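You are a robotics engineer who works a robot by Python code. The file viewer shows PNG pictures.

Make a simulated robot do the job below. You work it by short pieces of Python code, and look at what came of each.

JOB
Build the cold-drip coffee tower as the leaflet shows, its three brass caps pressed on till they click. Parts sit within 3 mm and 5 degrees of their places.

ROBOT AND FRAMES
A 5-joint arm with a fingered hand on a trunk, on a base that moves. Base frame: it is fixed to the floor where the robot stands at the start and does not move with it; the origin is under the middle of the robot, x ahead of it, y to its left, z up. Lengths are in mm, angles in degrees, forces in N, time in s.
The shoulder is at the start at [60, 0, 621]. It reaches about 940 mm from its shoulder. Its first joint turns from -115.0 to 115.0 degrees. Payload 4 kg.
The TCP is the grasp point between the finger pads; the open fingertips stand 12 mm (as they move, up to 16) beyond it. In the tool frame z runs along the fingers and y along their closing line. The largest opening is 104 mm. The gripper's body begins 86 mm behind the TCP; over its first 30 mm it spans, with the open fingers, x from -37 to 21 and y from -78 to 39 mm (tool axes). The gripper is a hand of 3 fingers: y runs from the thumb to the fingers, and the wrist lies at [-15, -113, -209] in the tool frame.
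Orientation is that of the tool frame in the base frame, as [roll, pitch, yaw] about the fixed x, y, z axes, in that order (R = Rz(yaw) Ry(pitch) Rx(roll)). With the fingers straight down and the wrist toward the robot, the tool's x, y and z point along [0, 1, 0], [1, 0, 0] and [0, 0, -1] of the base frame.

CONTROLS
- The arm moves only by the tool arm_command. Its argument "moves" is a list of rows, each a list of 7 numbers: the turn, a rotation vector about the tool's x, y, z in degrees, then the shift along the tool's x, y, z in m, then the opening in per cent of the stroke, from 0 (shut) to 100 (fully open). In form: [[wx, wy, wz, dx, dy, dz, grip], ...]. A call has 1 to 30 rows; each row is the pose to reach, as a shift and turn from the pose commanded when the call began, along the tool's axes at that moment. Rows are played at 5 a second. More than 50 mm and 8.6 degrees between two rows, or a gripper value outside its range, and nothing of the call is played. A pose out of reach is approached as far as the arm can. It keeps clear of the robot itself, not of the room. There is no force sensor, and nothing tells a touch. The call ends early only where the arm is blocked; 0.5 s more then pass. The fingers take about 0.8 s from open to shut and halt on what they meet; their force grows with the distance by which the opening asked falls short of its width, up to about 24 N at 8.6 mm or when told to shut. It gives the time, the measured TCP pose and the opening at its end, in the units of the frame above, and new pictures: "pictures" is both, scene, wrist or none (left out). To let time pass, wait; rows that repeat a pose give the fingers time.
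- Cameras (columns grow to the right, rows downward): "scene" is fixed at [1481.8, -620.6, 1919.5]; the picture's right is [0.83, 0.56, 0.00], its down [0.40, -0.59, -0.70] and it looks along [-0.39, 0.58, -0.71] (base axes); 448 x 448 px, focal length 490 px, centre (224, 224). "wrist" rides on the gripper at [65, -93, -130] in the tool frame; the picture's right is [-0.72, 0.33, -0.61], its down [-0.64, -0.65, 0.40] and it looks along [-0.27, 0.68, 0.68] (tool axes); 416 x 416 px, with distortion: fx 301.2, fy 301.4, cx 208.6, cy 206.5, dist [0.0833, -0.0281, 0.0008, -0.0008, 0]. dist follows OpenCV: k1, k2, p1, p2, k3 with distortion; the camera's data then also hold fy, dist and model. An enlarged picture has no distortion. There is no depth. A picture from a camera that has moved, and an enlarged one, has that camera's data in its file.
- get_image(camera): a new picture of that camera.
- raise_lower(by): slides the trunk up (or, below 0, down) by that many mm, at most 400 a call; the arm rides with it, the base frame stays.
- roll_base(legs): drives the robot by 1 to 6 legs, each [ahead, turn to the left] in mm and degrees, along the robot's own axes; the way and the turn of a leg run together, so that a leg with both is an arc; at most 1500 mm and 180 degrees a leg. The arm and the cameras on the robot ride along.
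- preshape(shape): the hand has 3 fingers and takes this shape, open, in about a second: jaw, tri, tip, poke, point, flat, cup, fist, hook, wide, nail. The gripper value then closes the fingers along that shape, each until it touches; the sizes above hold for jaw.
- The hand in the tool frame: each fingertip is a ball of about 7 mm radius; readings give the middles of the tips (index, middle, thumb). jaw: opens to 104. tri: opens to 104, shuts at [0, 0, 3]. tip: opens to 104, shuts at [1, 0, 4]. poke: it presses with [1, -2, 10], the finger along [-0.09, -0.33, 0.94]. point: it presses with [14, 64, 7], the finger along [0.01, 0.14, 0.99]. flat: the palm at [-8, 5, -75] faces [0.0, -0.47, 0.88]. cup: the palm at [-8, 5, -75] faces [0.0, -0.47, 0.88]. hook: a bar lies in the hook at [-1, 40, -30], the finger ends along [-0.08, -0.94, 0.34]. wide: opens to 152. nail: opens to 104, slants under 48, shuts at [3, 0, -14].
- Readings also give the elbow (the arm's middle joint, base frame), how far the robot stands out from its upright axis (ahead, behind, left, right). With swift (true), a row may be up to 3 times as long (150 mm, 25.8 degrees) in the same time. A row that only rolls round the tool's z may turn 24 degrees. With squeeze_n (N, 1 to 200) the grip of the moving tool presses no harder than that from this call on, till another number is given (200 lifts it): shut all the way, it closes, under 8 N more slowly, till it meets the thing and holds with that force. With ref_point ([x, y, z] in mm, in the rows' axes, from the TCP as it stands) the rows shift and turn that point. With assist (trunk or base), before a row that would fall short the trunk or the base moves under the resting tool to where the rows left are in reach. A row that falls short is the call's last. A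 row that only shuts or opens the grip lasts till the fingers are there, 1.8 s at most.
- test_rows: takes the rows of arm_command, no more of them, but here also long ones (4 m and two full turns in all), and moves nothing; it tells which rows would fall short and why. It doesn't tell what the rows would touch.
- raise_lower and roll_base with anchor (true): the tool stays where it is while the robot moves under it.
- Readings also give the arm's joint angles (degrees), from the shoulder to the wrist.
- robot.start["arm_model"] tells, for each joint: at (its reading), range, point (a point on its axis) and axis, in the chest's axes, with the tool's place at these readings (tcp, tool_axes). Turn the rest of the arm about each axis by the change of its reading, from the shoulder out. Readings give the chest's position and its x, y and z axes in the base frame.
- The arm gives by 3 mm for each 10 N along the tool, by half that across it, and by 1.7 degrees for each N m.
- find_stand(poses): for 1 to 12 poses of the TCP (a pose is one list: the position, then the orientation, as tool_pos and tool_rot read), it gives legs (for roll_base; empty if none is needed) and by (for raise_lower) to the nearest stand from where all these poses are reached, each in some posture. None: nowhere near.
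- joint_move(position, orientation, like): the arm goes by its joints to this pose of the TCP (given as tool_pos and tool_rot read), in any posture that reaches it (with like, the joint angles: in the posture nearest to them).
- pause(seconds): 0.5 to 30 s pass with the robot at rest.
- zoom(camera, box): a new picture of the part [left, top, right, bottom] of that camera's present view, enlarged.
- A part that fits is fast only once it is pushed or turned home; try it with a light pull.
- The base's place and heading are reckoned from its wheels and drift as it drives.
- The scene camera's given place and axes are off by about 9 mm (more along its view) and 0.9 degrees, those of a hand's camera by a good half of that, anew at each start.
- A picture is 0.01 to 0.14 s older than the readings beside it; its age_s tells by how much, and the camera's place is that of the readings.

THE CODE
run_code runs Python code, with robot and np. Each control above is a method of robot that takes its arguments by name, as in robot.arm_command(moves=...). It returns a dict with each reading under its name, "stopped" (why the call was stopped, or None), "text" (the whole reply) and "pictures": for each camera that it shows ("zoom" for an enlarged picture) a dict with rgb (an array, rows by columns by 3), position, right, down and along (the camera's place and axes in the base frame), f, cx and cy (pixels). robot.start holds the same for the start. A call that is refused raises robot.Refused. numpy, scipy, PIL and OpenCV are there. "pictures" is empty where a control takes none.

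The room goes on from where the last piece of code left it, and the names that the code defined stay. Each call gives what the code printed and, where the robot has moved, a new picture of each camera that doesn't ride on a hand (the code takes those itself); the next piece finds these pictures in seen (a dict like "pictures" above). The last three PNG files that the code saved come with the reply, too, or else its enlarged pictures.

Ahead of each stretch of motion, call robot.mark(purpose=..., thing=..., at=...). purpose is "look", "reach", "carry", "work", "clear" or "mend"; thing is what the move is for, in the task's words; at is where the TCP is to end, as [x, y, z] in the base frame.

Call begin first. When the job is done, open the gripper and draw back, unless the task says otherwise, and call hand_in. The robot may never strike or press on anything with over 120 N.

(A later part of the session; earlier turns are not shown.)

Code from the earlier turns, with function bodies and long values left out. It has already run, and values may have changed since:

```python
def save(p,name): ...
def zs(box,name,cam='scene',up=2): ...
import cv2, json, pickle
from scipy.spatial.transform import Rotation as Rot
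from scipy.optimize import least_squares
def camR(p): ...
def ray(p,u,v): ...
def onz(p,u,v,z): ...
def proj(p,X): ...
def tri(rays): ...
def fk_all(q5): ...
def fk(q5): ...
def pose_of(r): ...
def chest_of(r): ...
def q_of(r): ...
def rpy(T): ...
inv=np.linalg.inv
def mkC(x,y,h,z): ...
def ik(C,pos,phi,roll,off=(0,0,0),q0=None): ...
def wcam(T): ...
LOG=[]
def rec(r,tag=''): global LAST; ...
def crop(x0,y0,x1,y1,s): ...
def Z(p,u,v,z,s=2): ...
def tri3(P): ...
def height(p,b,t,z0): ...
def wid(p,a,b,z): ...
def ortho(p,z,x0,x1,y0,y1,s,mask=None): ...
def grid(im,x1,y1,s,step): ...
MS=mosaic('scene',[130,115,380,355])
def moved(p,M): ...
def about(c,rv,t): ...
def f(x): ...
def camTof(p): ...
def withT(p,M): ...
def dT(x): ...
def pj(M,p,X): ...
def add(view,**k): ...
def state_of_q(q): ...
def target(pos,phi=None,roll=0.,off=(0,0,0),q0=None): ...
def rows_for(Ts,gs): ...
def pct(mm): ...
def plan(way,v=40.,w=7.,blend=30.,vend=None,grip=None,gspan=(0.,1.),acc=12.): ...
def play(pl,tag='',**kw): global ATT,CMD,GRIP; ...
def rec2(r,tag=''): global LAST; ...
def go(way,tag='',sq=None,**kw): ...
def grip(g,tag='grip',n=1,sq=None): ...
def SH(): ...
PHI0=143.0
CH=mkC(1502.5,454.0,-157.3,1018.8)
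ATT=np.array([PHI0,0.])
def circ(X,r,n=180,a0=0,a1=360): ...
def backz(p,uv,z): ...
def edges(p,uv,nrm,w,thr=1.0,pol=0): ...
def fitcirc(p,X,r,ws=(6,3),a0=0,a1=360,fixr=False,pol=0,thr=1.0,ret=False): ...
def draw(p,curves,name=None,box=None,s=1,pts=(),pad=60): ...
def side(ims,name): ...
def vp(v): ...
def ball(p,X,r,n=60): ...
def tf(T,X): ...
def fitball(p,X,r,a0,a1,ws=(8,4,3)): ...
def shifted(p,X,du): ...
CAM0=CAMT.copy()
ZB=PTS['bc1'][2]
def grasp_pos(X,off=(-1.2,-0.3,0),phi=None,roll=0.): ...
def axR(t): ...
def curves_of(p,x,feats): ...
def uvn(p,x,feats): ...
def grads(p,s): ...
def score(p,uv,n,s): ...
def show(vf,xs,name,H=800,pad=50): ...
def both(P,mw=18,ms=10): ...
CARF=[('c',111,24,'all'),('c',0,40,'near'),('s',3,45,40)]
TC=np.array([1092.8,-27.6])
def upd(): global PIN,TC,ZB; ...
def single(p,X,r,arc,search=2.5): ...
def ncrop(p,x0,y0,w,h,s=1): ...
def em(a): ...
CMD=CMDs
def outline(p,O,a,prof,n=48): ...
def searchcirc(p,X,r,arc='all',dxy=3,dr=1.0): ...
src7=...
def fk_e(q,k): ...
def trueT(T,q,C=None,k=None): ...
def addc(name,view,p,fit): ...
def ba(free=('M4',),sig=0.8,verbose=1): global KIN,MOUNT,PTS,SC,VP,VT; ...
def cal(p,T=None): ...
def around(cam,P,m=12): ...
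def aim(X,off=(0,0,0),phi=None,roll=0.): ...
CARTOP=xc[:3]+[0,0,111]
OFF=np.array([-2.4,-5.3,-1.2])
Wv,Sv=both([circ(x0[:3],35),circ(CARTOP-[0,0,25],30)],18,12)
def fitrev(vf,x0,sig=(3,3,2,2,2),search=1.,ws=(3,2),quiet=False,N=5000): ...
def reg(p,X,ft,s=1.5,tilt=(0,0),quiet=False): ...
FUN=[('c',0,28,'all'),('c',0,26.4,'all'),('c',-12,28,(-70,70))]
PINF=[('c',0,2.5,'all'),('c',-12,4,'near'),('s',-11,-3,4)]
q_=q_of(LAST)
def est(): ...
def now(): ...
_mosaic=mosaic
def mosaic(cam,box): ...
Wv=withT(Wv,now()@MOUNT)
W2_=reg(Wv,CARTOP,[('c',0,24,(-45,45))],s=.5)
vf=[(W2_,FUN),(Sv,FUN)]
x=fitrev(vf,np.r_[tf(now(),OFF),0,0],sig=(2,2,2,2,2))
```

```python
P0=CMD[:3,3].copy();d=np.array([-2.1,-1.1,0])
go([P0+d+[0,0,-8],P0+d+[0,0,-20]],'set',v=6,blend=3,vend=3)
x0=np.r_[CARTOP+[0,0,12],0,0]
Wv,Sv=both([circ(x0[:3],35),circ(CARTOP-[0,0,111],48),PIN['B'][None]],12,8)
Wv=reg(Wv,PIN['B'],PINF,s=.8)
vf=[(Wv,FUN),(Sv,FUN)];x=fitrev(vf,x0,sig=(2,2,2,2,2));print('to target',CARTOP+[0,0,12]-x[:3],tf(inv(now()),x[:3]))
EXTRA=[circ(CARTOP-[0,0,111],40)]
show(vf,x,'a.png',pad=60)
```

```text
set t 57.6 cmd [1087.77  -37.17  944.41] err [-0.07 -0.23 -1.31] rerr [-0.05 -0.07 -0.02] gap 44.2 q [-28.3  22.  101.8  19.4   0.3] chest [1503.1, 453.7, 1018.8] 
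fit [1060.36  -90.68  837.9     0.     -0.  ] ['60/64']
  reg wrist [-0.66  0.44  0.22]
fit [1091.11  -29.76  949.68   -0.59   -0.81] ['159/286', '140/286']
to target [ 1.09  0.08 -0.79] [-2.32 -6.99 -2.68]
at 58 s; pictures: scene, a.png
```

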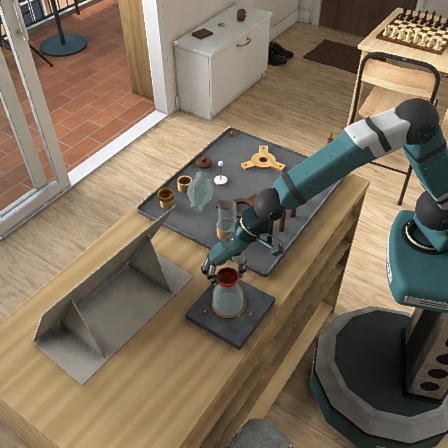

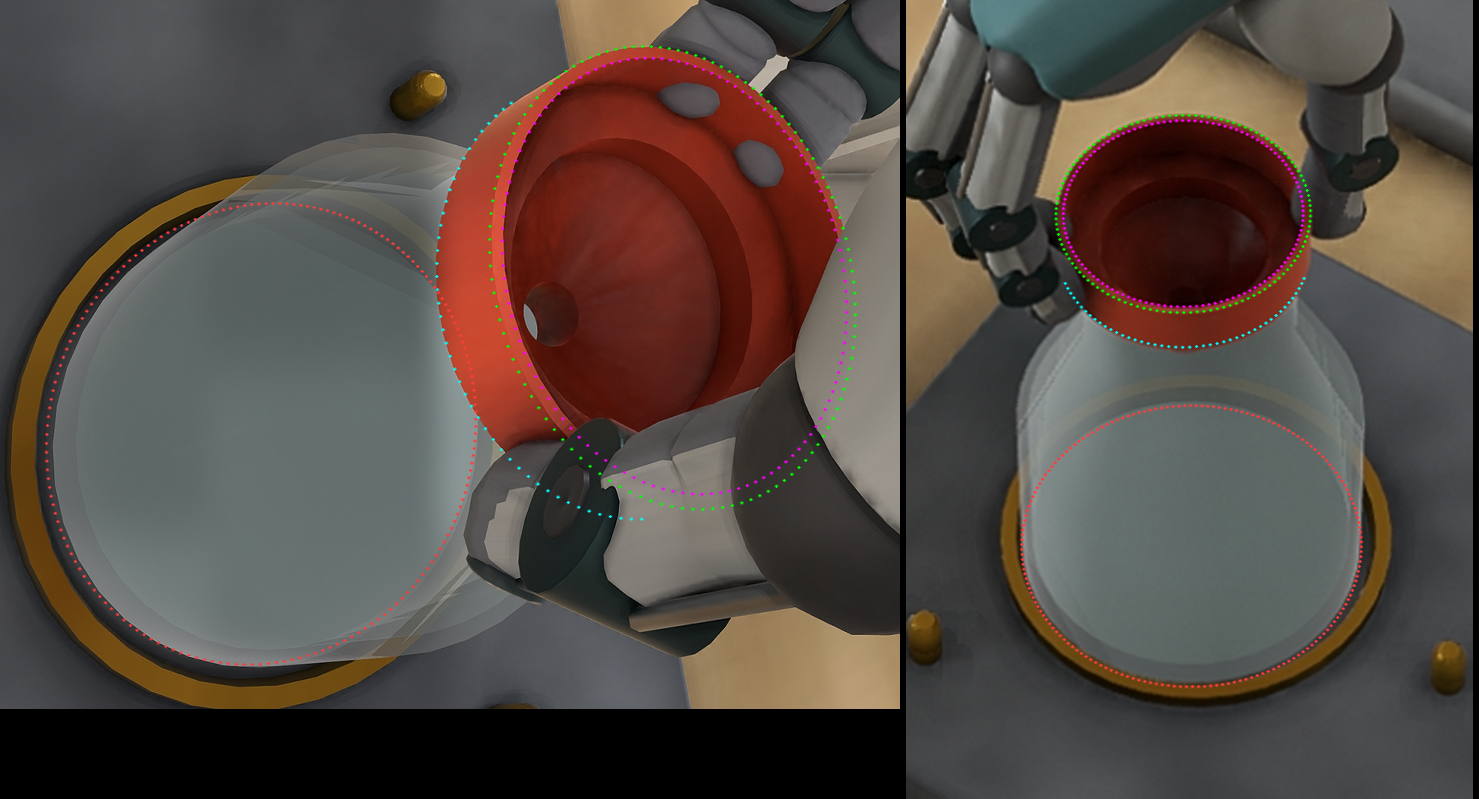

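```python
EXTRA=[]
go([CMD[:3,3]+[1.2,0.7,-1.0]],'seat',v=3)
robot.mark(purpose='clear',thing='red funnel',at=list(CMD[:3,3]+[0,0,60]))
grip(pct(76),'open')
Sv=around('scene',[circ([*TC,ZB+123],35),circ([*TC,ZB],48)],8)
xf=fitrev([(Sv,FUN)],[*TC,ZB+123,0,0],sig=(2,2,.01,1,1));xc=fitrev([(Sv,CARF[1:])],[*TC,ZB,0,0],sig=(2,2,.01,.1,.1));print('funnel',xf[:2]-TC,'carafe',xc[:2]-TC)
ZT=PTS['car'][2]-111;print('tray',ZT,PTS['p1top'],PTS['p6top'],PTS['lA'])
MSc=cal(MS)
def POSTF(H,r,bottom=True):
    return [('s',4,H-3,r),('c',H,r,'all'),('s',H+2,H+18,4),('c',H+23,2.5,'all')]+([('c',0,r,'near')] if bottom else [])
POST={};ims=[]
for n,(u,v),H,r_ in(('p1',(835,773),125,8.5),('p2',(908,686),165,10),('p3',(977,602),165,10),('p4',(1042,522),125,8.5),('p5',(1103,448),125,8.5),('p6',(1163,376),165,10)):
    X=onz(MSc,u,v,ZT);x=fitrev([(MSc,POSTF(H,r_))],[*X,0,0],sig=(1.5,1.5,.01,.01,.01));POST[n]=x[:3];ims.append(draw(MSc,curves_of(MSc,x,POSTF(H,r_)),s=3.2,pad=15))
side(ims,'a.png')
```

```text
seat t 58.1 cmd [1088.97  -36.47  943.41] err [ 1.03 -0.83 -0.81] rerr [-0.05 -0.07 -0.07] gap 43.8 q [-28.4  21.7 102.2  19.1   0.3] chest [1503.2, 453.7, 1018.8] 
open t 59.3 cmd [1088.97  -36.47  943.41] err [ 1.03 -0.93 -0.71] rerr [-0.05 -0.07 -0.07] gap 77.8 q [-28.4  21.7 102.2  19.2   0.3] chest [1503.2, 453.7, 1018.8] 
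tips [[6.1, 46.0, 4.1], [-11.1, 44.5, 3.1], [0.0, -47.6, 3.4]]
fit [1093.48  -29.    948.89   -0.46    0.05] ['195/286']
fit [1091.62  -28.85  825.89   -0.01    0.03] ['106/112']
funnel [ 0.86 -0.37] carafe [-1.   -0.23]
tray 809.1467356096406 [1058.51  231.73  934.19] [1046.15  607.08  972.65] [787.78 621.4  819.44]
fit [1058.37  231.73  809.15   -0.      0.  ] ['99/219']
fit [1055.56  306.67  809.15   -0.      0.  ] ['104/232']
fit [1053.25  381.33  809.15   -0.      0.  ] ['104/232']
fit [1050.56  456.32  809.15    0.      0.  ] ['98/219']
fit [1048.38  530.79  809.15    0.      0.  ] ['90/219']
fit [1046.21  605.31  809.15   -0.      0.  ] ['93/232']
at 59 s; pictures: scene, a.png
```

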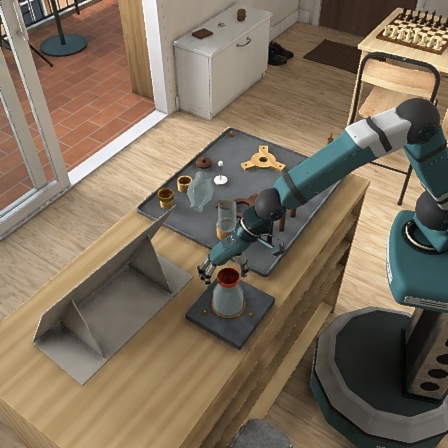

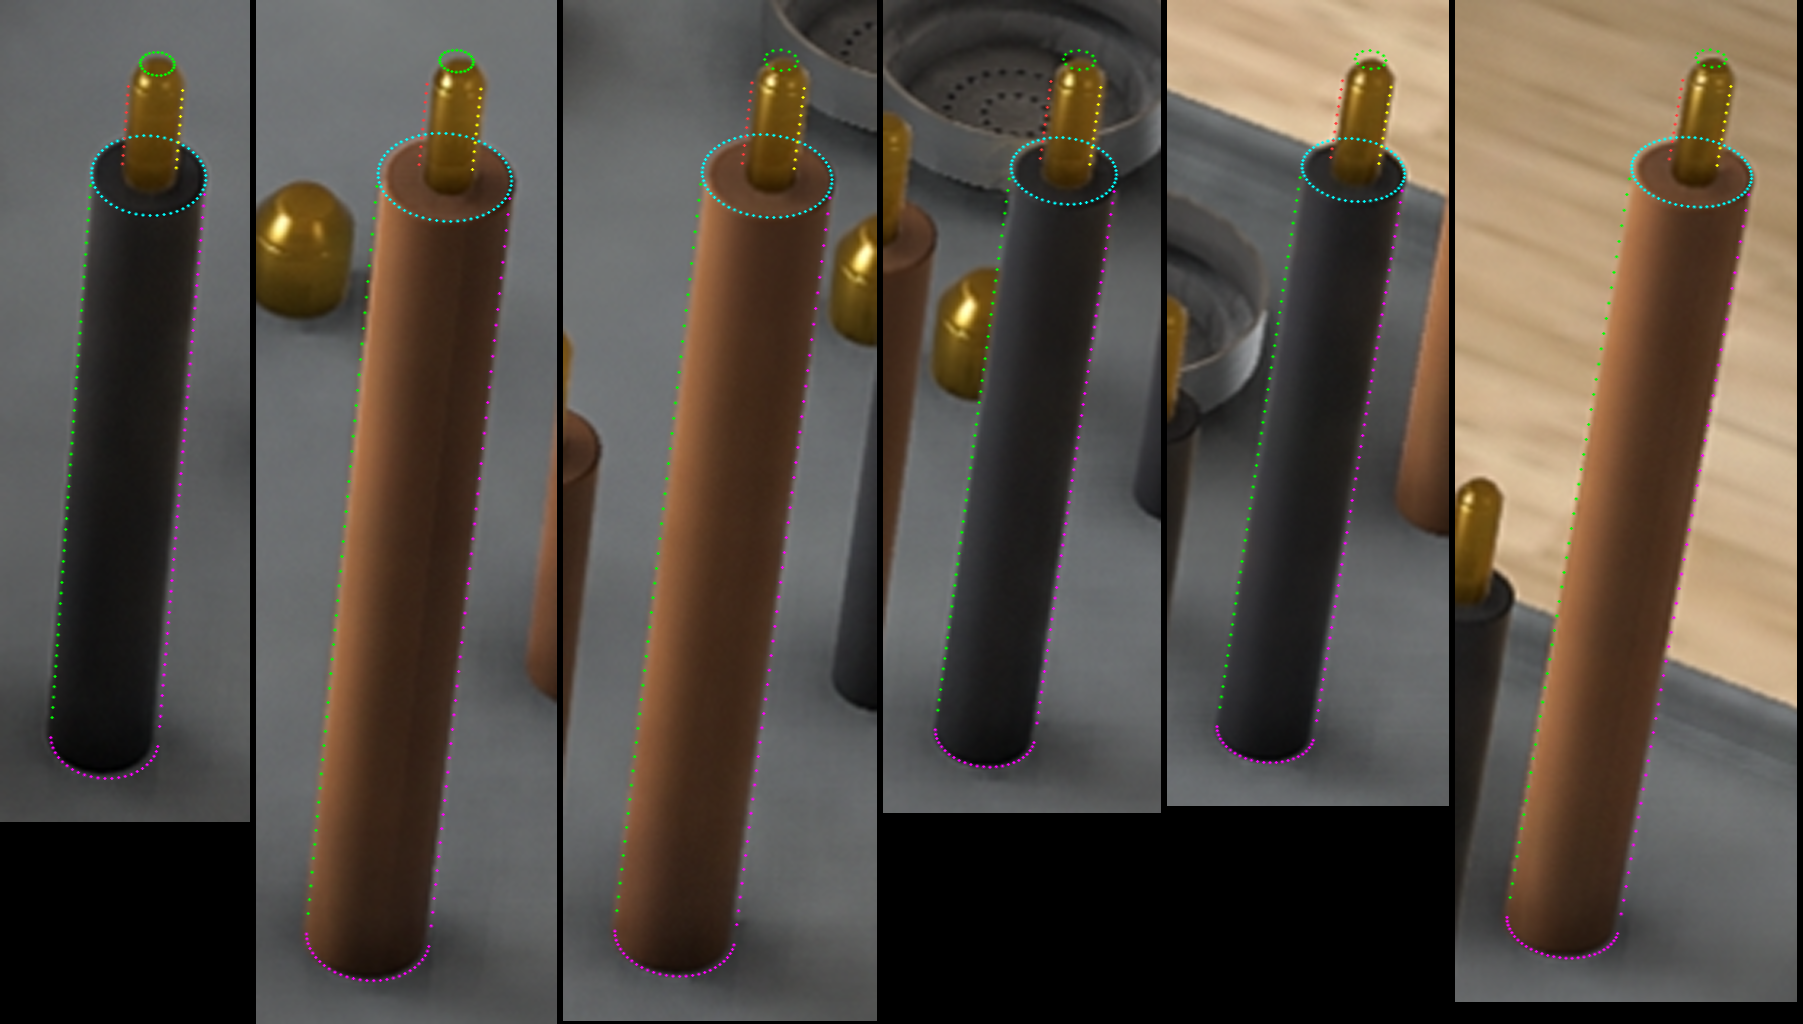

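```python
def POSTF(H,r,bottom=True):
    return [('s',4,H-3,r),('c',H,r,'all'),('s',H+2,H+17,4),('c',H+22,2.5,'all')]+([('c',0,r,'near')] if bottom else [])
DIM={'p1':(124,8.2),'p2':(164,9.7),'p3':(164,9.7),'p4':(124,8.2),'p5':(124,8.2),'p6':(164,9.7)}
VL=[]
for n,(H,r_) in DIM.items():
    x=fitrev([(MSc,[('s',4,H-3,r_)])],[*POST[n],0,0],sig=(1,1,.01,.5,.5),search=0,ws=(3,2,2))
    a,b=x[:3],x[:3]+axR(x[3:])@[0,0,H];VL.append((proj(MSc,a)[0],proj(MSc,b)[0]))
    uv,nn=uvn(MSc,x,[('s',4,H-3,r_)]);e,ok=edges(MSc,uv,nn,3);k=len(uv)//2;dd=((e-uv)*nn).sum(1);print(n,'width err mm',(np.median(dd[:k])-np.median(dd[k:]))*np.linalg.norm(a-MSc['position'])/2940)
src7b=src7.replace("        for a,b,d in DIST:","""        for a,b in VL:
            n_=np.cross(np.r_[(a-[MS['cx'],MS['cy']])/MS['f'],1],np.r_[(b-[MS['cx'],MS['cy']])/MS['f'],1]);r.append([np.degrees(c['MS'][2,:3]@n_/np.linalg.norm(n_))/0.06])
        for a,b,d in DIST:""").replace("SIZES=[]","").replace("KIN=np.zeros(7);","").replace("def now(): return trueT(pose_of(LAST),q_of(LAST))","")
exec(src7b)
ba();upd();print(PIN,PTS['car'],PTS['p1top'],PTS['p6top'],PTS['lA'],PTS['bc1'],PTS['ring'])
```

```text
fit [1057.72  231.37  809.15   -0.19    0.33] ['100/100']
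p1 width err mm 0.0
fit [1055.19  306.14  809.15   -0.03    0.31] ['87/100']
p2 width err mm 0.39421684411313074
fit [1052.83  380.98  809.15   -0.07    0.28] ['100/100']
p3 width err mm 0.06775176115004584
fit [1050.34  456.18  809.15   -0.06    0.16] ['90/100']
p4 width err mm 0.0
fit [1048.06  530.72  809.15   -0.05    0.12] ['65/100']
p5 width err mm -0.43259415816827923
fit [1045.53  604.94  809.15   -0.16    0.45] ['93/100']
p6 width err mm 0.2974566526238913
scene [ 0.25 -0.12  0.13  6.62  6.95 -3.81] mount [-0.45  0.08 -0.82  1.64 -3.86 -4.39] tipz 0.77 kin [-0.13  0.13  0.03  0.26  0.11 -0.61  0.  ] sd [0.25 0.21 0.2  0.23 0.94 0.86 0.24] chi 0.6026953821790895
[[-1.9, -1.5], [1.8, -1.7], [3.4, -6.1], [1.6, 1.0], [-0.9, -0.4], [0.7, 0.5], [-0.4, -1.3], [1.1, -0.8], [1.1, 1.1]] [-0.02  0.02  0.01 -0.01]
M4 [-0.09  0.2   0.36 -2.41 -3.19  2.55] true-read [ 2.92  4.   -0.91]
M5 [ 0.01 -0.02 -0.05 -0.   -0.26  0.15] true-read [ 1.65  0.28 -0.4 ]
M6 [-0.01 -0.01  0.11 -0.02  0.49 -0.12] true-read [0.89 0.34 0.43]
M7 [ 0.   -0.    0.    0.81  0.04  0.25] true-read [ 1.54 -0.22  0.46]
M8 [-0.   -0.03  0.04 -0.41 -0.64 -0.39] true-read [1.   1.64 1.11]
M9 [-0.01  0.01 -0.04  0.04  0.17  0.17] true-read [ 0.7  -0.08  0.71]
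lC2 [907.53 581.35 816.7 ] sd [1.26 0.86 1.54] {'MS': [0.6, 2.2], 'M4': [0.9, 0.3]}
{'A': array([1056.24,   31.29,  835.19]), 'B': array([1060.22,  -89.88,  835.15]), 'C': array([1163.15,  -25.92,  835.2 ])} [1022.86  163.61  917.97] [1058.94  231.77  932.32] [1046.17  607.93  970.56] [788.56 621.73 816.63] [1012.22   57.91  822.3 ] [1093.39  -28.12  826.65]
at 59 s; pictures: none, as the robot has not moved
```

```python
MSc=cal(MS);ZT=806.8
DIM={'p1':(124.5,8.2),'p2':(164,9.8),'p3':(164,9.8),'p4':(124.5,8.2),'p5':(124.5,8.2),'p6':(164,9.8)}
Sp=around('scene',[circ([*POST[n][:2],z],15) for n in POST for z in(ZT,ZT+190)],4)
for n,(H,r_) in DIM.items():
    X=onz(MSc,*proj(withT(MS,SC),POST[n])[0],ZT);x=fitrev([(Sp,POSTF(H,r_))],[*X,0,0],sig=(1.5,1.5,.01,.01,.01));POST[n]=x[:3]
def pick_post(n,via,depth=25):
    H,r_=DIM[n];G=aim(POST[n]+[0,0,H-depth],(-1.5,-2.5,0))
    robot.mark(purpose='reach',thing=('brown' if H>150 else 'black')+' post',at=list(G))
    go(via+[G+[0,0,95],G],'to '+n,v=42,blend=[50]*len(via)+[45],grip=pct(42),gspan=(.25,.7),vend=5)
    return look_post(n,np.r_[POST[n],0,0],sig=(1.5,1.5,.3,.3,.3))
def look_post(n,x0,sig=(2,2,1.5,1.5,1.5),name='a.png',regs=None,extra=[]):
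    H,r_=DIM[n];R=axR(x0[3:]);Wv,Sv=both([circ(x0[:3],22),circ(x0[:3]+R@[0,0,H+22],25)]+extra,14,8)
    if regs: Wv=reg(Wv,*regs,s=.8)
    vf=[(Wv,[('s',4,H-50,r_),('c',0,r_,'near')]),(Sv,POSTF(H,r_))]
    x=fitrev(vf,x0,sig=sig);R=axR(x[3:]);I=inv(now())
    print('in tool: bottom',tf(I,x[:3]),'grip',tf(I,x[:3]+R@[0,0,H-29]));show(vf,x,name,pad=90,H=900)
    global VF;VF=vf
    return x
P0=CMD[:3,3].copy()
x=pick_post('p2',[P0+[0,0,110]])
```

```text
fit [1058.33  232.41  806.8     0.      0.  ] ['83/217']
fit [1055.8   307.26  806.8    -0.      0.  ] ['81/229']
fit [1053.45  382.01  806.8     0.     -0.  ] ['50/229']
fit [1053.22  460.08  806.8    -0.      0.  ] ['18/217']
fit [1048.85  534.41  806.8    -0.      0.  ] ['21/217']
fit [1046.34  607.39  806.8     0.      0.  ] ['96/229']
to p2 t 62.6 cmd [1052.44  304.95  945.35] err [-0.14  0.05 -0.35] rerr [ 0.16 -0.17  0.09] gap 42.0 q [  7.2  -4.7 135.8  12.1  -0.1] chest [1503.2, 453.8, 1018.8] 
fit [1055.97  306.62  807.19   -0.31    0.03] ['71/127', '197/229']
in tool: bottom [ -0.69  -2.07 138.59] grip [-1.13 -2.79  3.59]
at 63 s; pictures: scene, a.png
```

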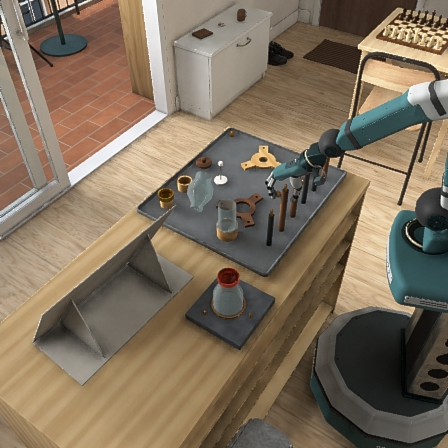

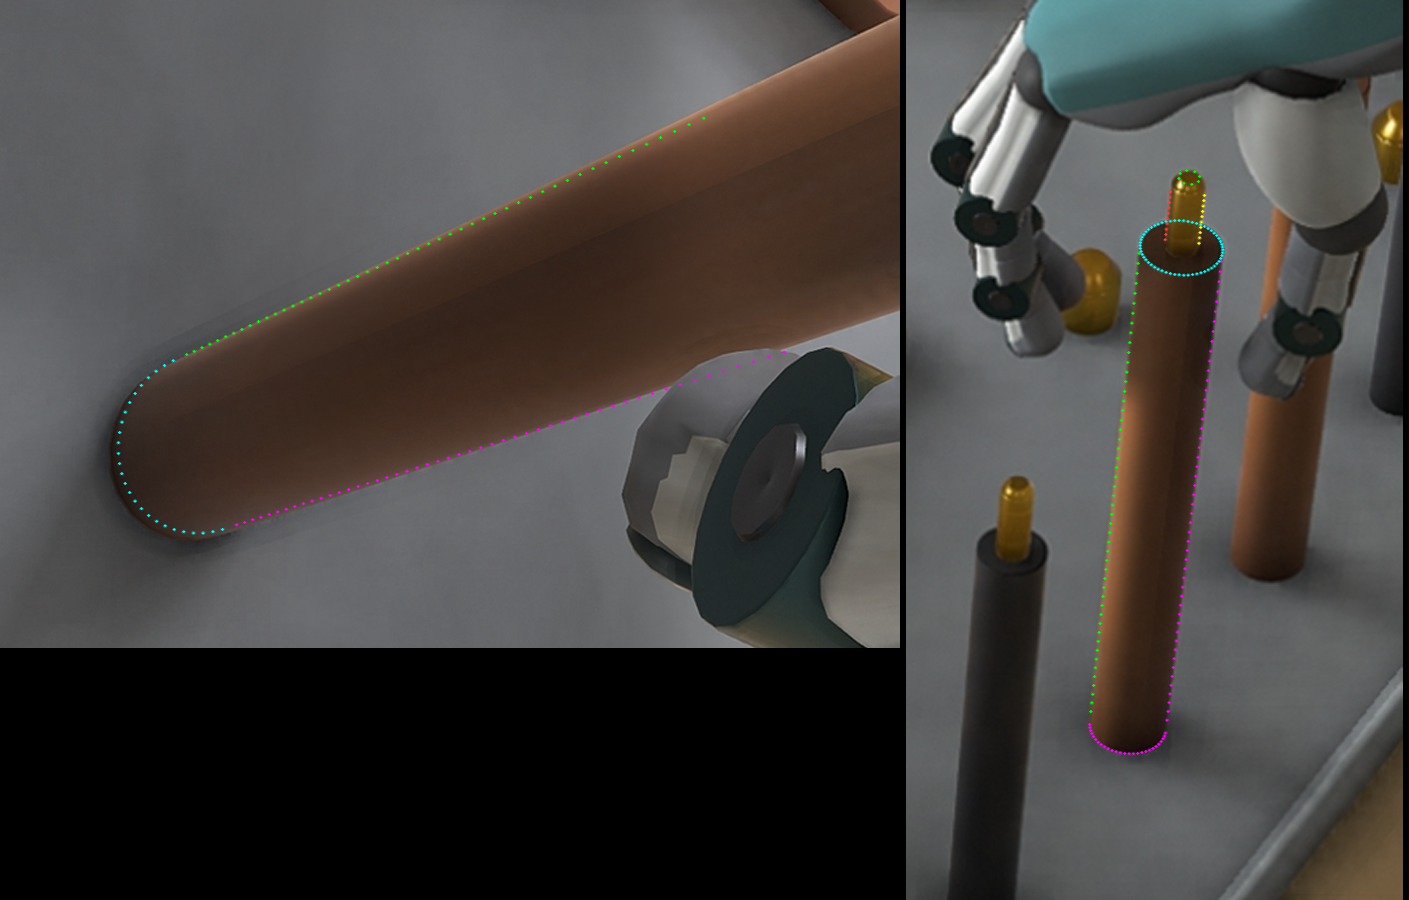

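```python
for n in('p2','p3','p6'): DIM[n]=(164,10.)
grip(0,sq=14)
x=look_post('p2',x)
```

```text
grip t 64.3 cmd [1052.44  304.95  945.35] err [-0.14  0.05 -0.25] rerr [ 0.16 -0.17  0.09] gap 12.0 q [  7.2  -4.7 135.8  12.1  -0.1] chest [1503.2, 453.8, 1018.8] 
tips [[5.7, 13.0, 3.9], [-10.9, 8.1, 4.5], [-0.2, -17.8, 2.7]]
fit [1055.9   307.26  807.72    0.42   -0.71] ['90/128', '186/232']
in tool: bottom [ -1.31  -2.17 138.09] grip [-0.55 -0.73  3.1 ]
at 64 s; pictures: scene, a.png
```

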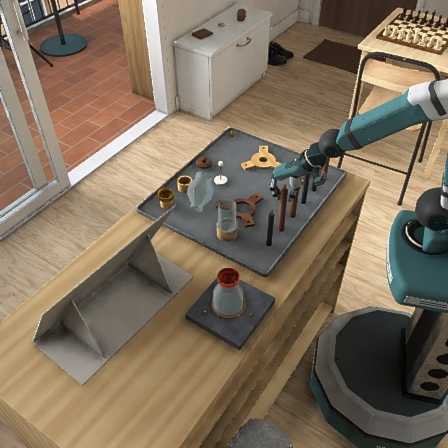

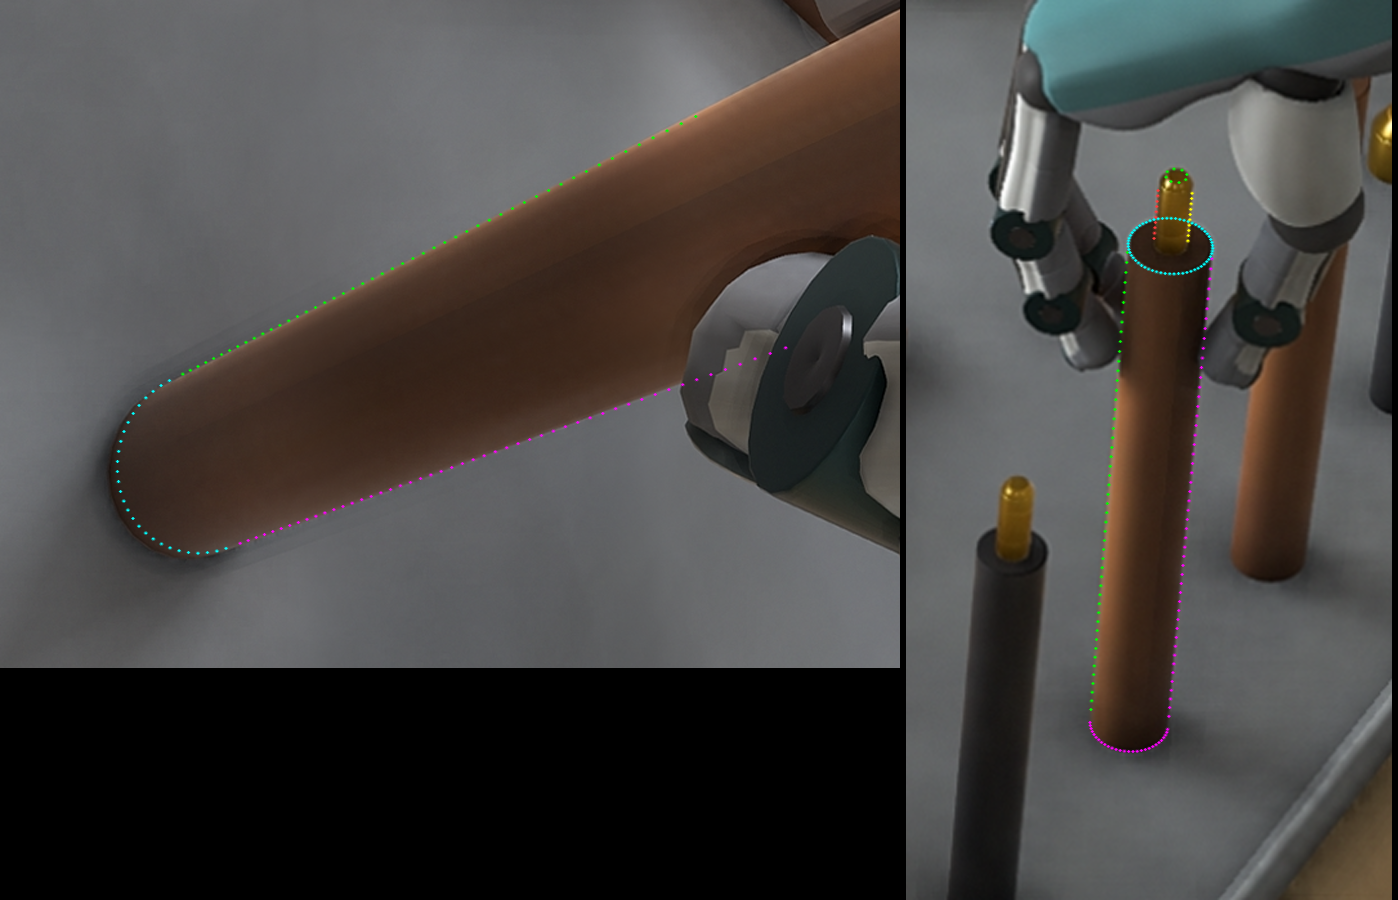

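```python
src9='''
def regm(p,FS,st=0.9,sr=0.12,quiet=False):
    """6-dof registration of a wrist picture on known things FS=[(x5,feats)]"""
    M0=camTof(p);sig=np.array([sr]*3+[st]*3);H,W=p['rgb'].shape[:2]
    def U(d):
        q=withT(p,M0@dT(d*sig));o=[uvn(q,np.array(x,float),ft) for x,ft in FS];return np.vstack([a for a,b in o]),np.vstack([b for a,b in o])
    uv,n=U(np.zeros(6));J=np.stack([U(np.eye(6)[k])[0]-uv for k in range(6)],-1)
    k=np.where((uv[:,0]>5)&(uv[:,1]>5)&(uv[:,0]<W-5)&(uv[:,1]<H-5))[0];uv,n,J=uv[k],n[k],J[k];rng=np.random.default_rng(0)
    sub=np.linspace(0,len(k)-1,min(len(k),160)).astype(int)
    S=lambda D,s:score(p,uv[sub]+np.einsum('pij,dj->dpi',J[sub],D),n[sub],s)-0.006*(D**2).sum(1)
    D=rng.normal(size=(6000,6));sc=S(D,4)
    for s,sp in((3,.3),(2,.15),(1.5,.07)):
        E=D[np.argsort(-sc)[:50]];D=E[rng.integers(0,50,2500)]+rng.normal(size=(2500,6))*sp;D[:50]=E;sc=S(D,s)
    d=D[sc.argmax()]
    for w in(4,3):
        u=uv+J@d;e,ok=edges(p,u,n,w)
        def F(d):
            r=((uv+J@d-e)*n).sum(1)[ok]/1.2;return np.r_[np.sign(r)*np.sqrt(np.log1p(r*r))*.5,d]
        d=least_squares(F,d).x
    r=((uv+J@d-e)*n).sum(1)[ok]
    q=withT(p,M0@dT(d*sig))
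    if not quiet: print('  regm',d*sig,'%d/%d'%((np.abs(r)<1.8).sum(),len(uv)))
    return q
def att_for(u):
    """(phi, roll) near fingers-down that puts the tool direction u straight up"""
    s=least_squares(lambda a:(CH@fk([0,30,60,a[0]-90,a[1]]))[:2,:3]@u,ATT);return s.x
def corr(x,Xt,level=True,gain=1.):
    """commanded (pos,phi,roll) that takes the held part's origin x[:3] to Xt and sets it upright"""
    Tn=now();I=inv(Tn);off=tf(I,x[:3]);ph,ro=ATT
    if level:
        w=axR(x[3:])[:,2];u=CMD[:3,:3].T@w;ph,ro=att_for(u);ph,ro=ATT+gain*(np.array([ph,ro])-ATT)
    P=tf(CMD,off)+np.array(Xt)-x[:3]
    return target(P,ph,ro,off=off)[0][:3,3],ph,ro
'''
exec(src9)
def WB(): return [(np.r_[PIN[k],0,0],PINF) for k in FREEPINS]+[(np.r_[TC,ZB+3.6,0,0],[('c',0,45.9,(-80,80))])]
def carry_post(n,x,Xt,zc,g=14,via=[]):
    I=inv(now());off=tf(I,x[:3]);P=aim(Xt+[0,0,g],off);P0=CMD[:3,3].copy();top=zc+off[2]
    robot.mark(purpose='carry',thing=('brown' if DIM[n][0]>150 else 'black')+' post',at=list(P-[0,0,g+12]))
    go([[P0[0],P0[1],top]]+[[a,b,top] for a,b in via]+[[P[0],P[1],top],P],'carry '+n,v=42,blend=[35]+[60]*len(via)+[40],vend=5)
    print(LAST['fingertips'])
    R=now()[:3,:3]@I[:3,:3]@axR(x[3:]);a=R[:,2]
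    return np.r_[tf(now(),off),-np.degrees(a[1]),np.degrees(a[0])]
def look_post(n,x0,sig=(2,2,1.5,1.5,1.5),name='a.png',FS=None):
    global VF,EXTRA
    H,r_=DIM[n];R=axR(x0[3:]);P=[circ(x0[:3],22),circ(x0[:3]+R@[0,0,H+22],25),circ(x0[:3]-[0,0,28],10)]
    Sv=around('scene',P,8);Wv=around('wrist',P+([circ(x[:3],max(f[2] for f in ft if f[0]=='c')+3) for x,ft in FS] if FS else []),12)
    if FS: Wv=regm(Wv,FS)
    vf=[(Wv,[('s',4,H-60,r_),('c',0,r_,'near')]),(Sv,POSTF(H,r_))]
    x=fitrev(vf,x0,sig=sig);R=axR(x[3:]);I=inv(now())
    print('in tool: bottom',tf(I,x[:3]),'grip',tf(I,x[:3]+R@[0,0,H-29]))
    ex=[c for xx,ft in (FS or []) for c in curves_of(Wv,np.array(xx,float),ft)]
    a=draw(Wv,curves_of(Wv,x,vf[0][1])+ex,pad=60);b=draw(Sv,curves_of(Sv,x,vf[1][1])+EXTRA,s=2,pad=70)
    s=min(1,1100/a.shape[1],950/a.shape[0]);side([cv2.resize(a,None,fx=s,fy=s,interpolation=cv2.INTER_AREA),b],name)
    VF=vf
    return x
FREEPINS='AC'
x0=carry_post('p2',x,PIN['B'],990)
EXTRA=[circ(PIN['B'],2.5)]
x=look_post('p2',x0,FS=WB());print('to pin',PIN['B']-x[:3])
```

```text
carry p2 t 68.8 cmd [1058.67  -93.06  986.55] err [-1.57 -0.84  1.55] rerr [0.07 0.08 0.08] gap 12.1 q [-29.3  29.   83.3  30.7  -0.1] chest [1503.1, 453.5, 1018.8] 
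[[6.2, 12.1, 4.3], [-11.6, 8.3, 3.1], [-1.3, -16.1, 3.1]]
  regm [-0.06  0.   -0.03  0.17  0.7  -0.23] 19/21
fit [1057.24  -85.75  849.58    2.22    0.38] ['101/128', '149/232']
in tool: bottom [ -5.18  -4.55 139.  ] grip [-1.   -1.05  4.11]
to pin [  2.99  -4.13 -14.43]
at 69 s; pictures: scene, a.png
```

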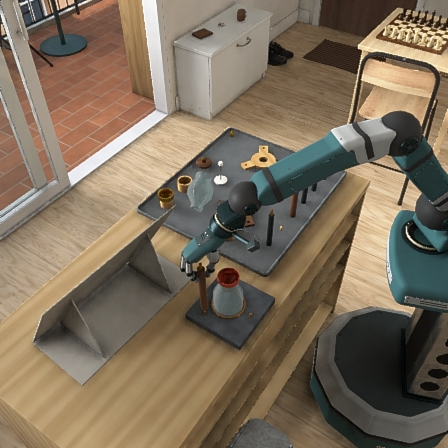

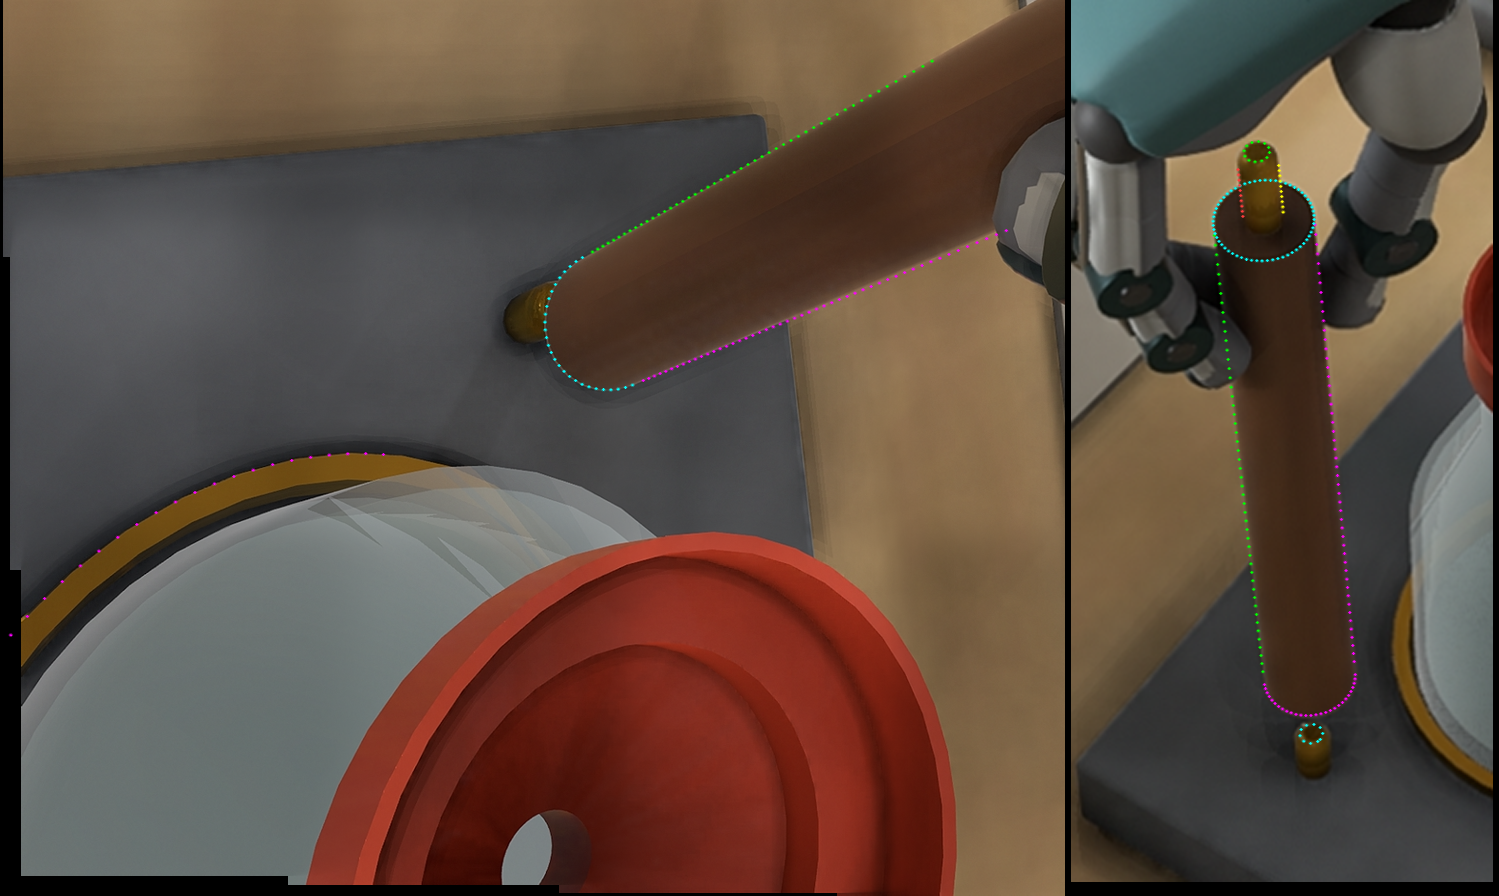

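```python
PINB=[('c',-12,4,(-85,85)),('s',-11.5,-8,4)]
def WB(k): return [(np.r_[PIN[k],0,0],PINB),(np.r_[TC,ZB+3.6,0,0],[('c',0,45.9,(-100,100))])]
x=look_post('p2',x,FS=WB('B'),name='b.png');print('to pin',PIN['B']-x[:3])
c=corr(x,PIN['B']+[0,0,4]);print(c)
go([c],'align',v=6,w=2,vend=3)
x=look_post('p2',np.r_[PIN['B']+[0,0,4],0,0],FS=WB('B'));print('to pin',PIN['B']-x[:3])
```

```text
regm [-0.03 -0.03 -0.08  0.09  0.76 -0.24] 64/67
fit [1057.41  -85.81  849.9     2.25    0.38] ['91/128', '154/232']
in tool: bottom [ -5.    -4.6  138.68] grip [-0.79 -1.04  3.79]
to pin [  2.82  -4.06 -14.75]
(array([1060.53,  -91.68,  975.96]), np.float64(141.42071738420998), np.float64(2.693644425856133))
align t 69.5 cmd [1060.53  -91.68  975.96] err [-0.13  0.48  0.14] rerr [ 0.04 -0.04 -0.12] gap 12.5 q [-29.3  28.2  87.1  26.2   2.8] chest [1503.1, 453.6, 1018.8] 
  regm [-0.03  0.12 -0.03  1.24  0.18 -0.01] 19/72
fit [1060.64  -89.07  839.25    0.14    0.16] ['99/128', '135/232']
in tool: bottom [ -6.    -4.06 137.69] grip [-1.06 -0.61  2.83]
to pin [-0.41 -0.81 -4.1 ]
at 70 s; pictures: scene, b.png, a.png
```

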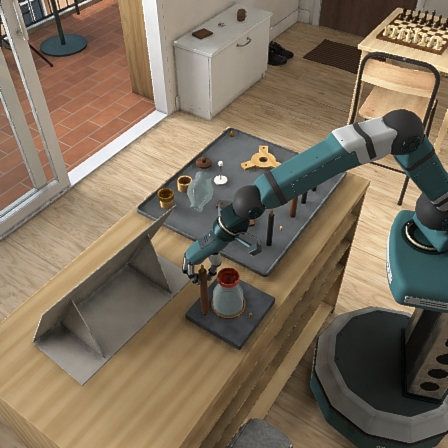

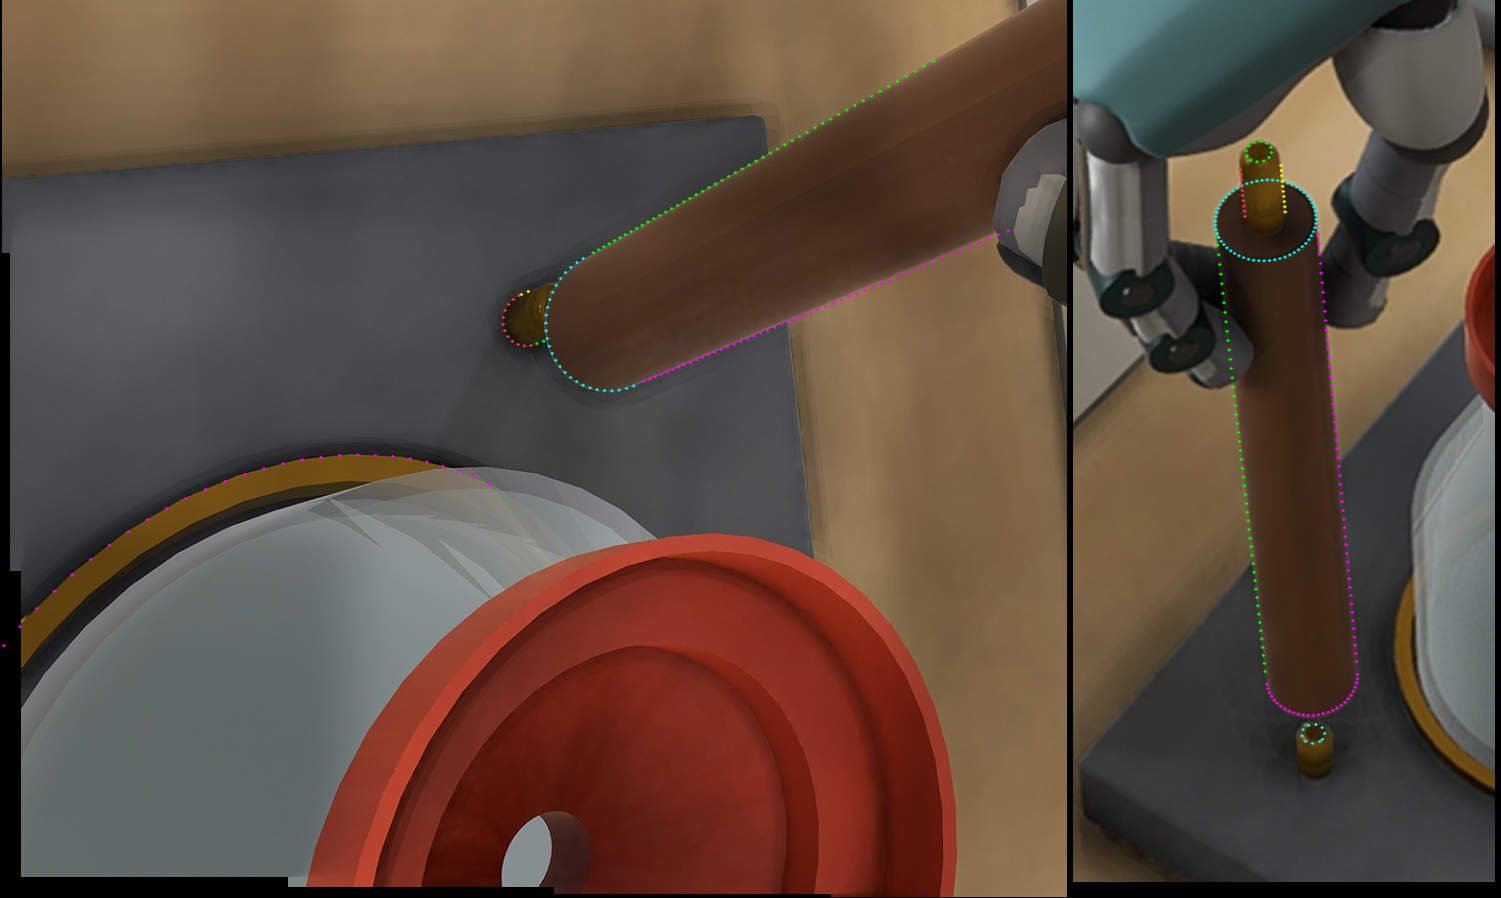

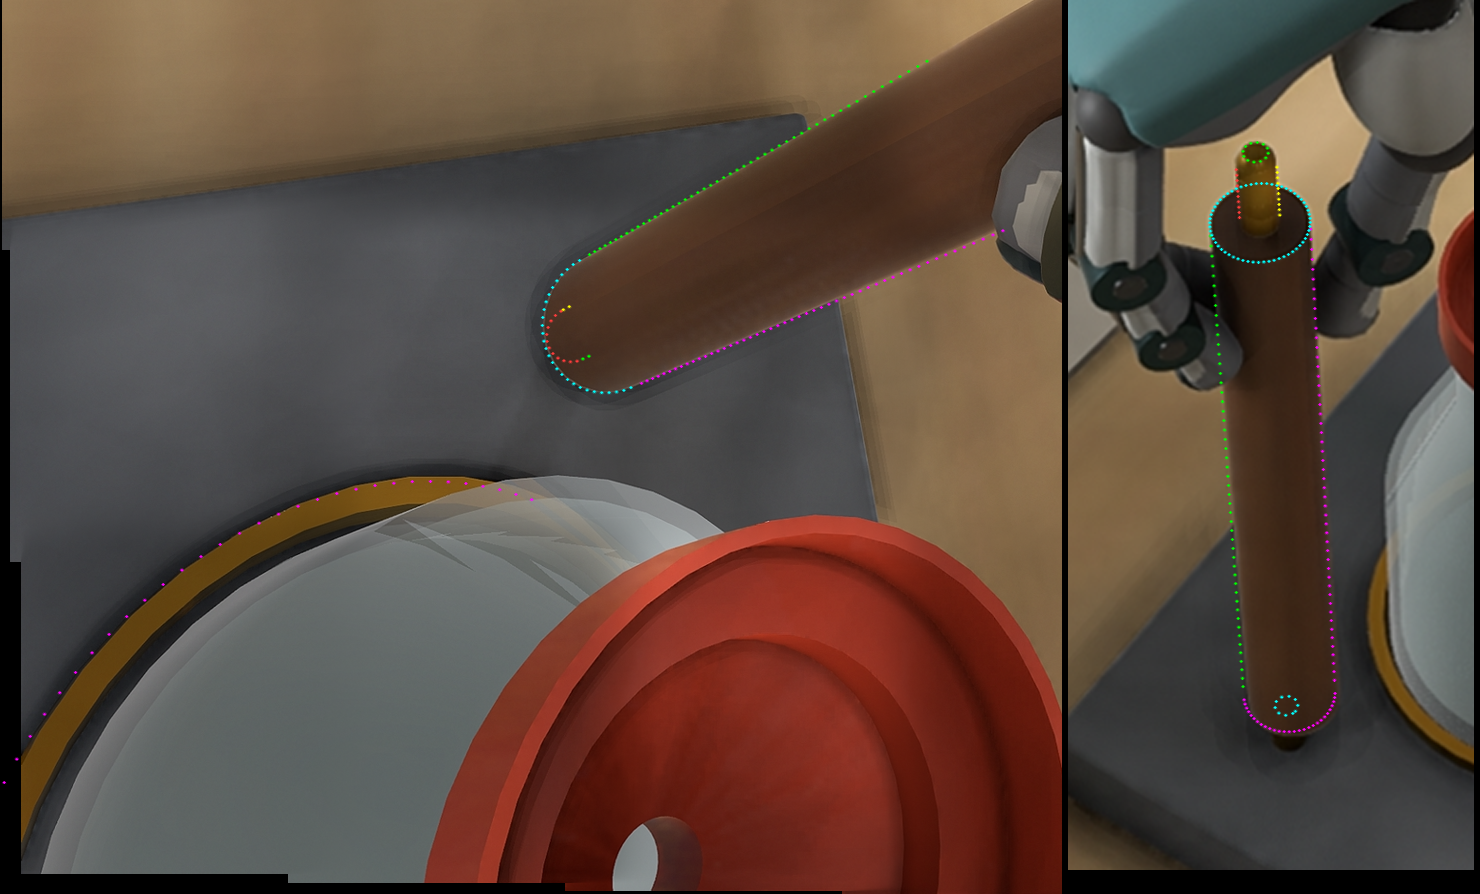

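```python
RING=lambda:(np.r_[TC,ZB+3.6,0,0],[('c',0,45.9,(-100,100)),('c',0,42.3,(-80,80))])
x=look_post('p2',x,FS=[RING()]);print('to pin',PIN['B']-x[:3])
```

```text
regm [-0.05  0.03 -0.05  0.52  0.63 -0.09] 56/60
fit [1061.43  -88.81  838.85    0.17   -0.18] ['100/128', '145/232']
in tool: bottom [ -5.57  -4.78 138.09] grip [-1.18 -0.76  3.22]
to pin [-1.21 -1.06 -3.7 ]
at 70 s; pictures: a.png
```

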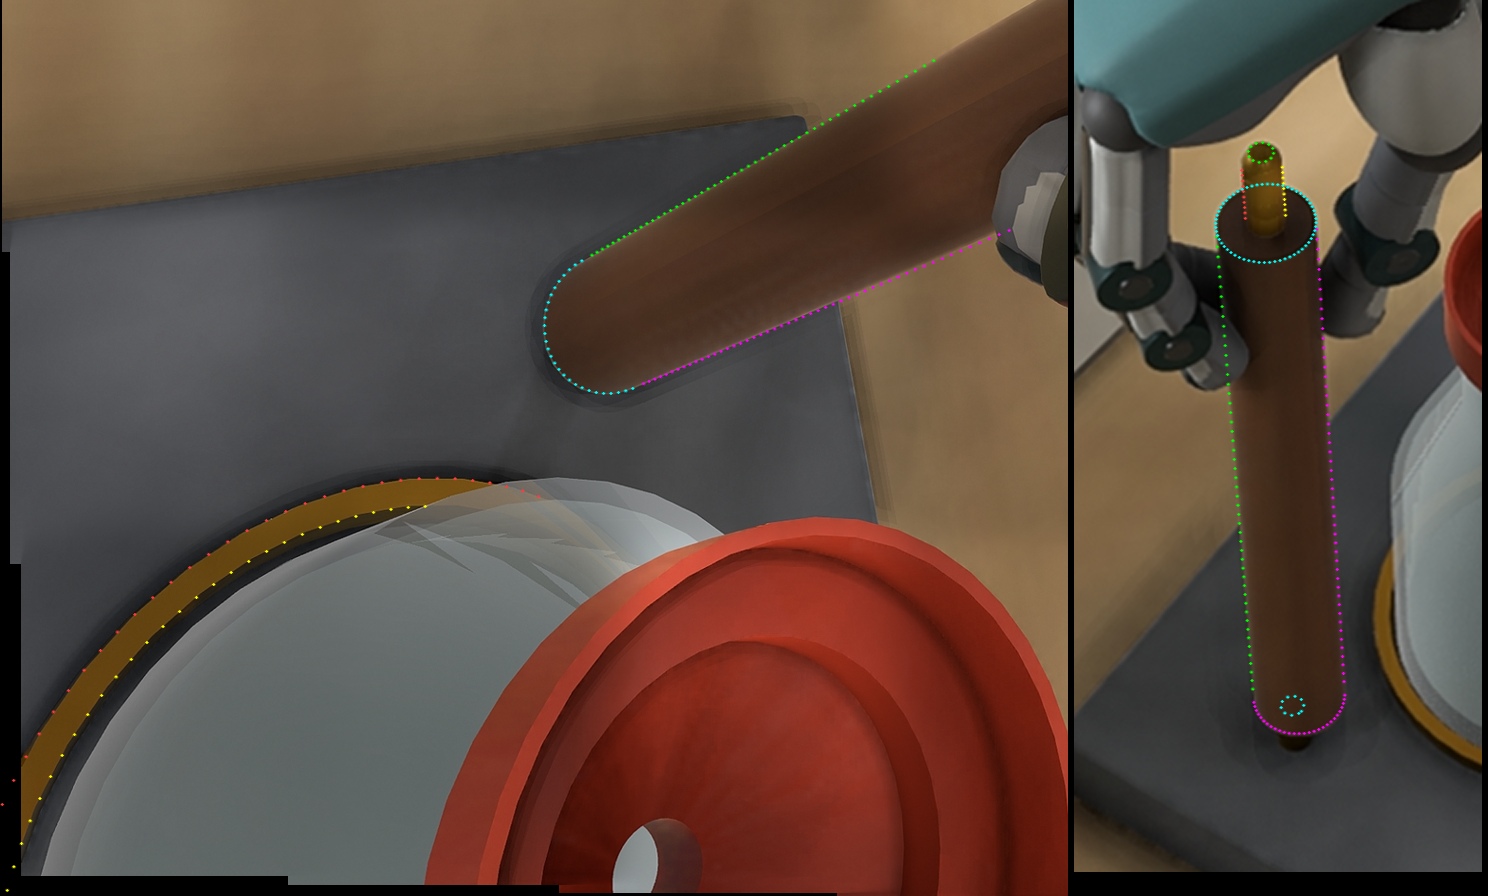

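```python
def insert(x,Xt,depth,hold=1.5,v=4):
    P0=CMD[:3,3].copy();d=np.array(Xt)-x[:3]
    return go([P0+[d[0],d[1],min(0,d[2]+hold)],P0+[d[0],d[1],d[2]-depth]],'insert',v=v,blend=.5,vend=3,acc=3)
insert(x,PIN['B'],12.3)
x=look_post('p2',np.r_[PIN['B']-[0,0,12],0,0],sig=(1.5,1.5,3,1.5,1.5),FS=[RING()]);print('to seat',PIN['B']-[0,0,12]-x[:3])
```

```text
insert t 70.9 cmd [1059.32  -92.74  959.96] err [ 1.18 -0.76  1.04] rerr [ 0.04 -0.04  0.  ] gap 12.6 q [-29.3  29.5  87.7  24.3   2.8] chest [1503.3, 453.8, 1018.8] 
  regm [-0.04  0.04 -0.04  0.64  0.54 -0.17] 58/61
fit [1060.45  -90.45  823.92    0.28   -0.14] ['108/128', '148/232']
in tool: bottom [ -5.79  -4.83 137.56] grip [-1.16 -0.67  2.7 ]
to seat [-0.23  0.57 -0.77]
at 71 s; pictures: scene, a.png
```

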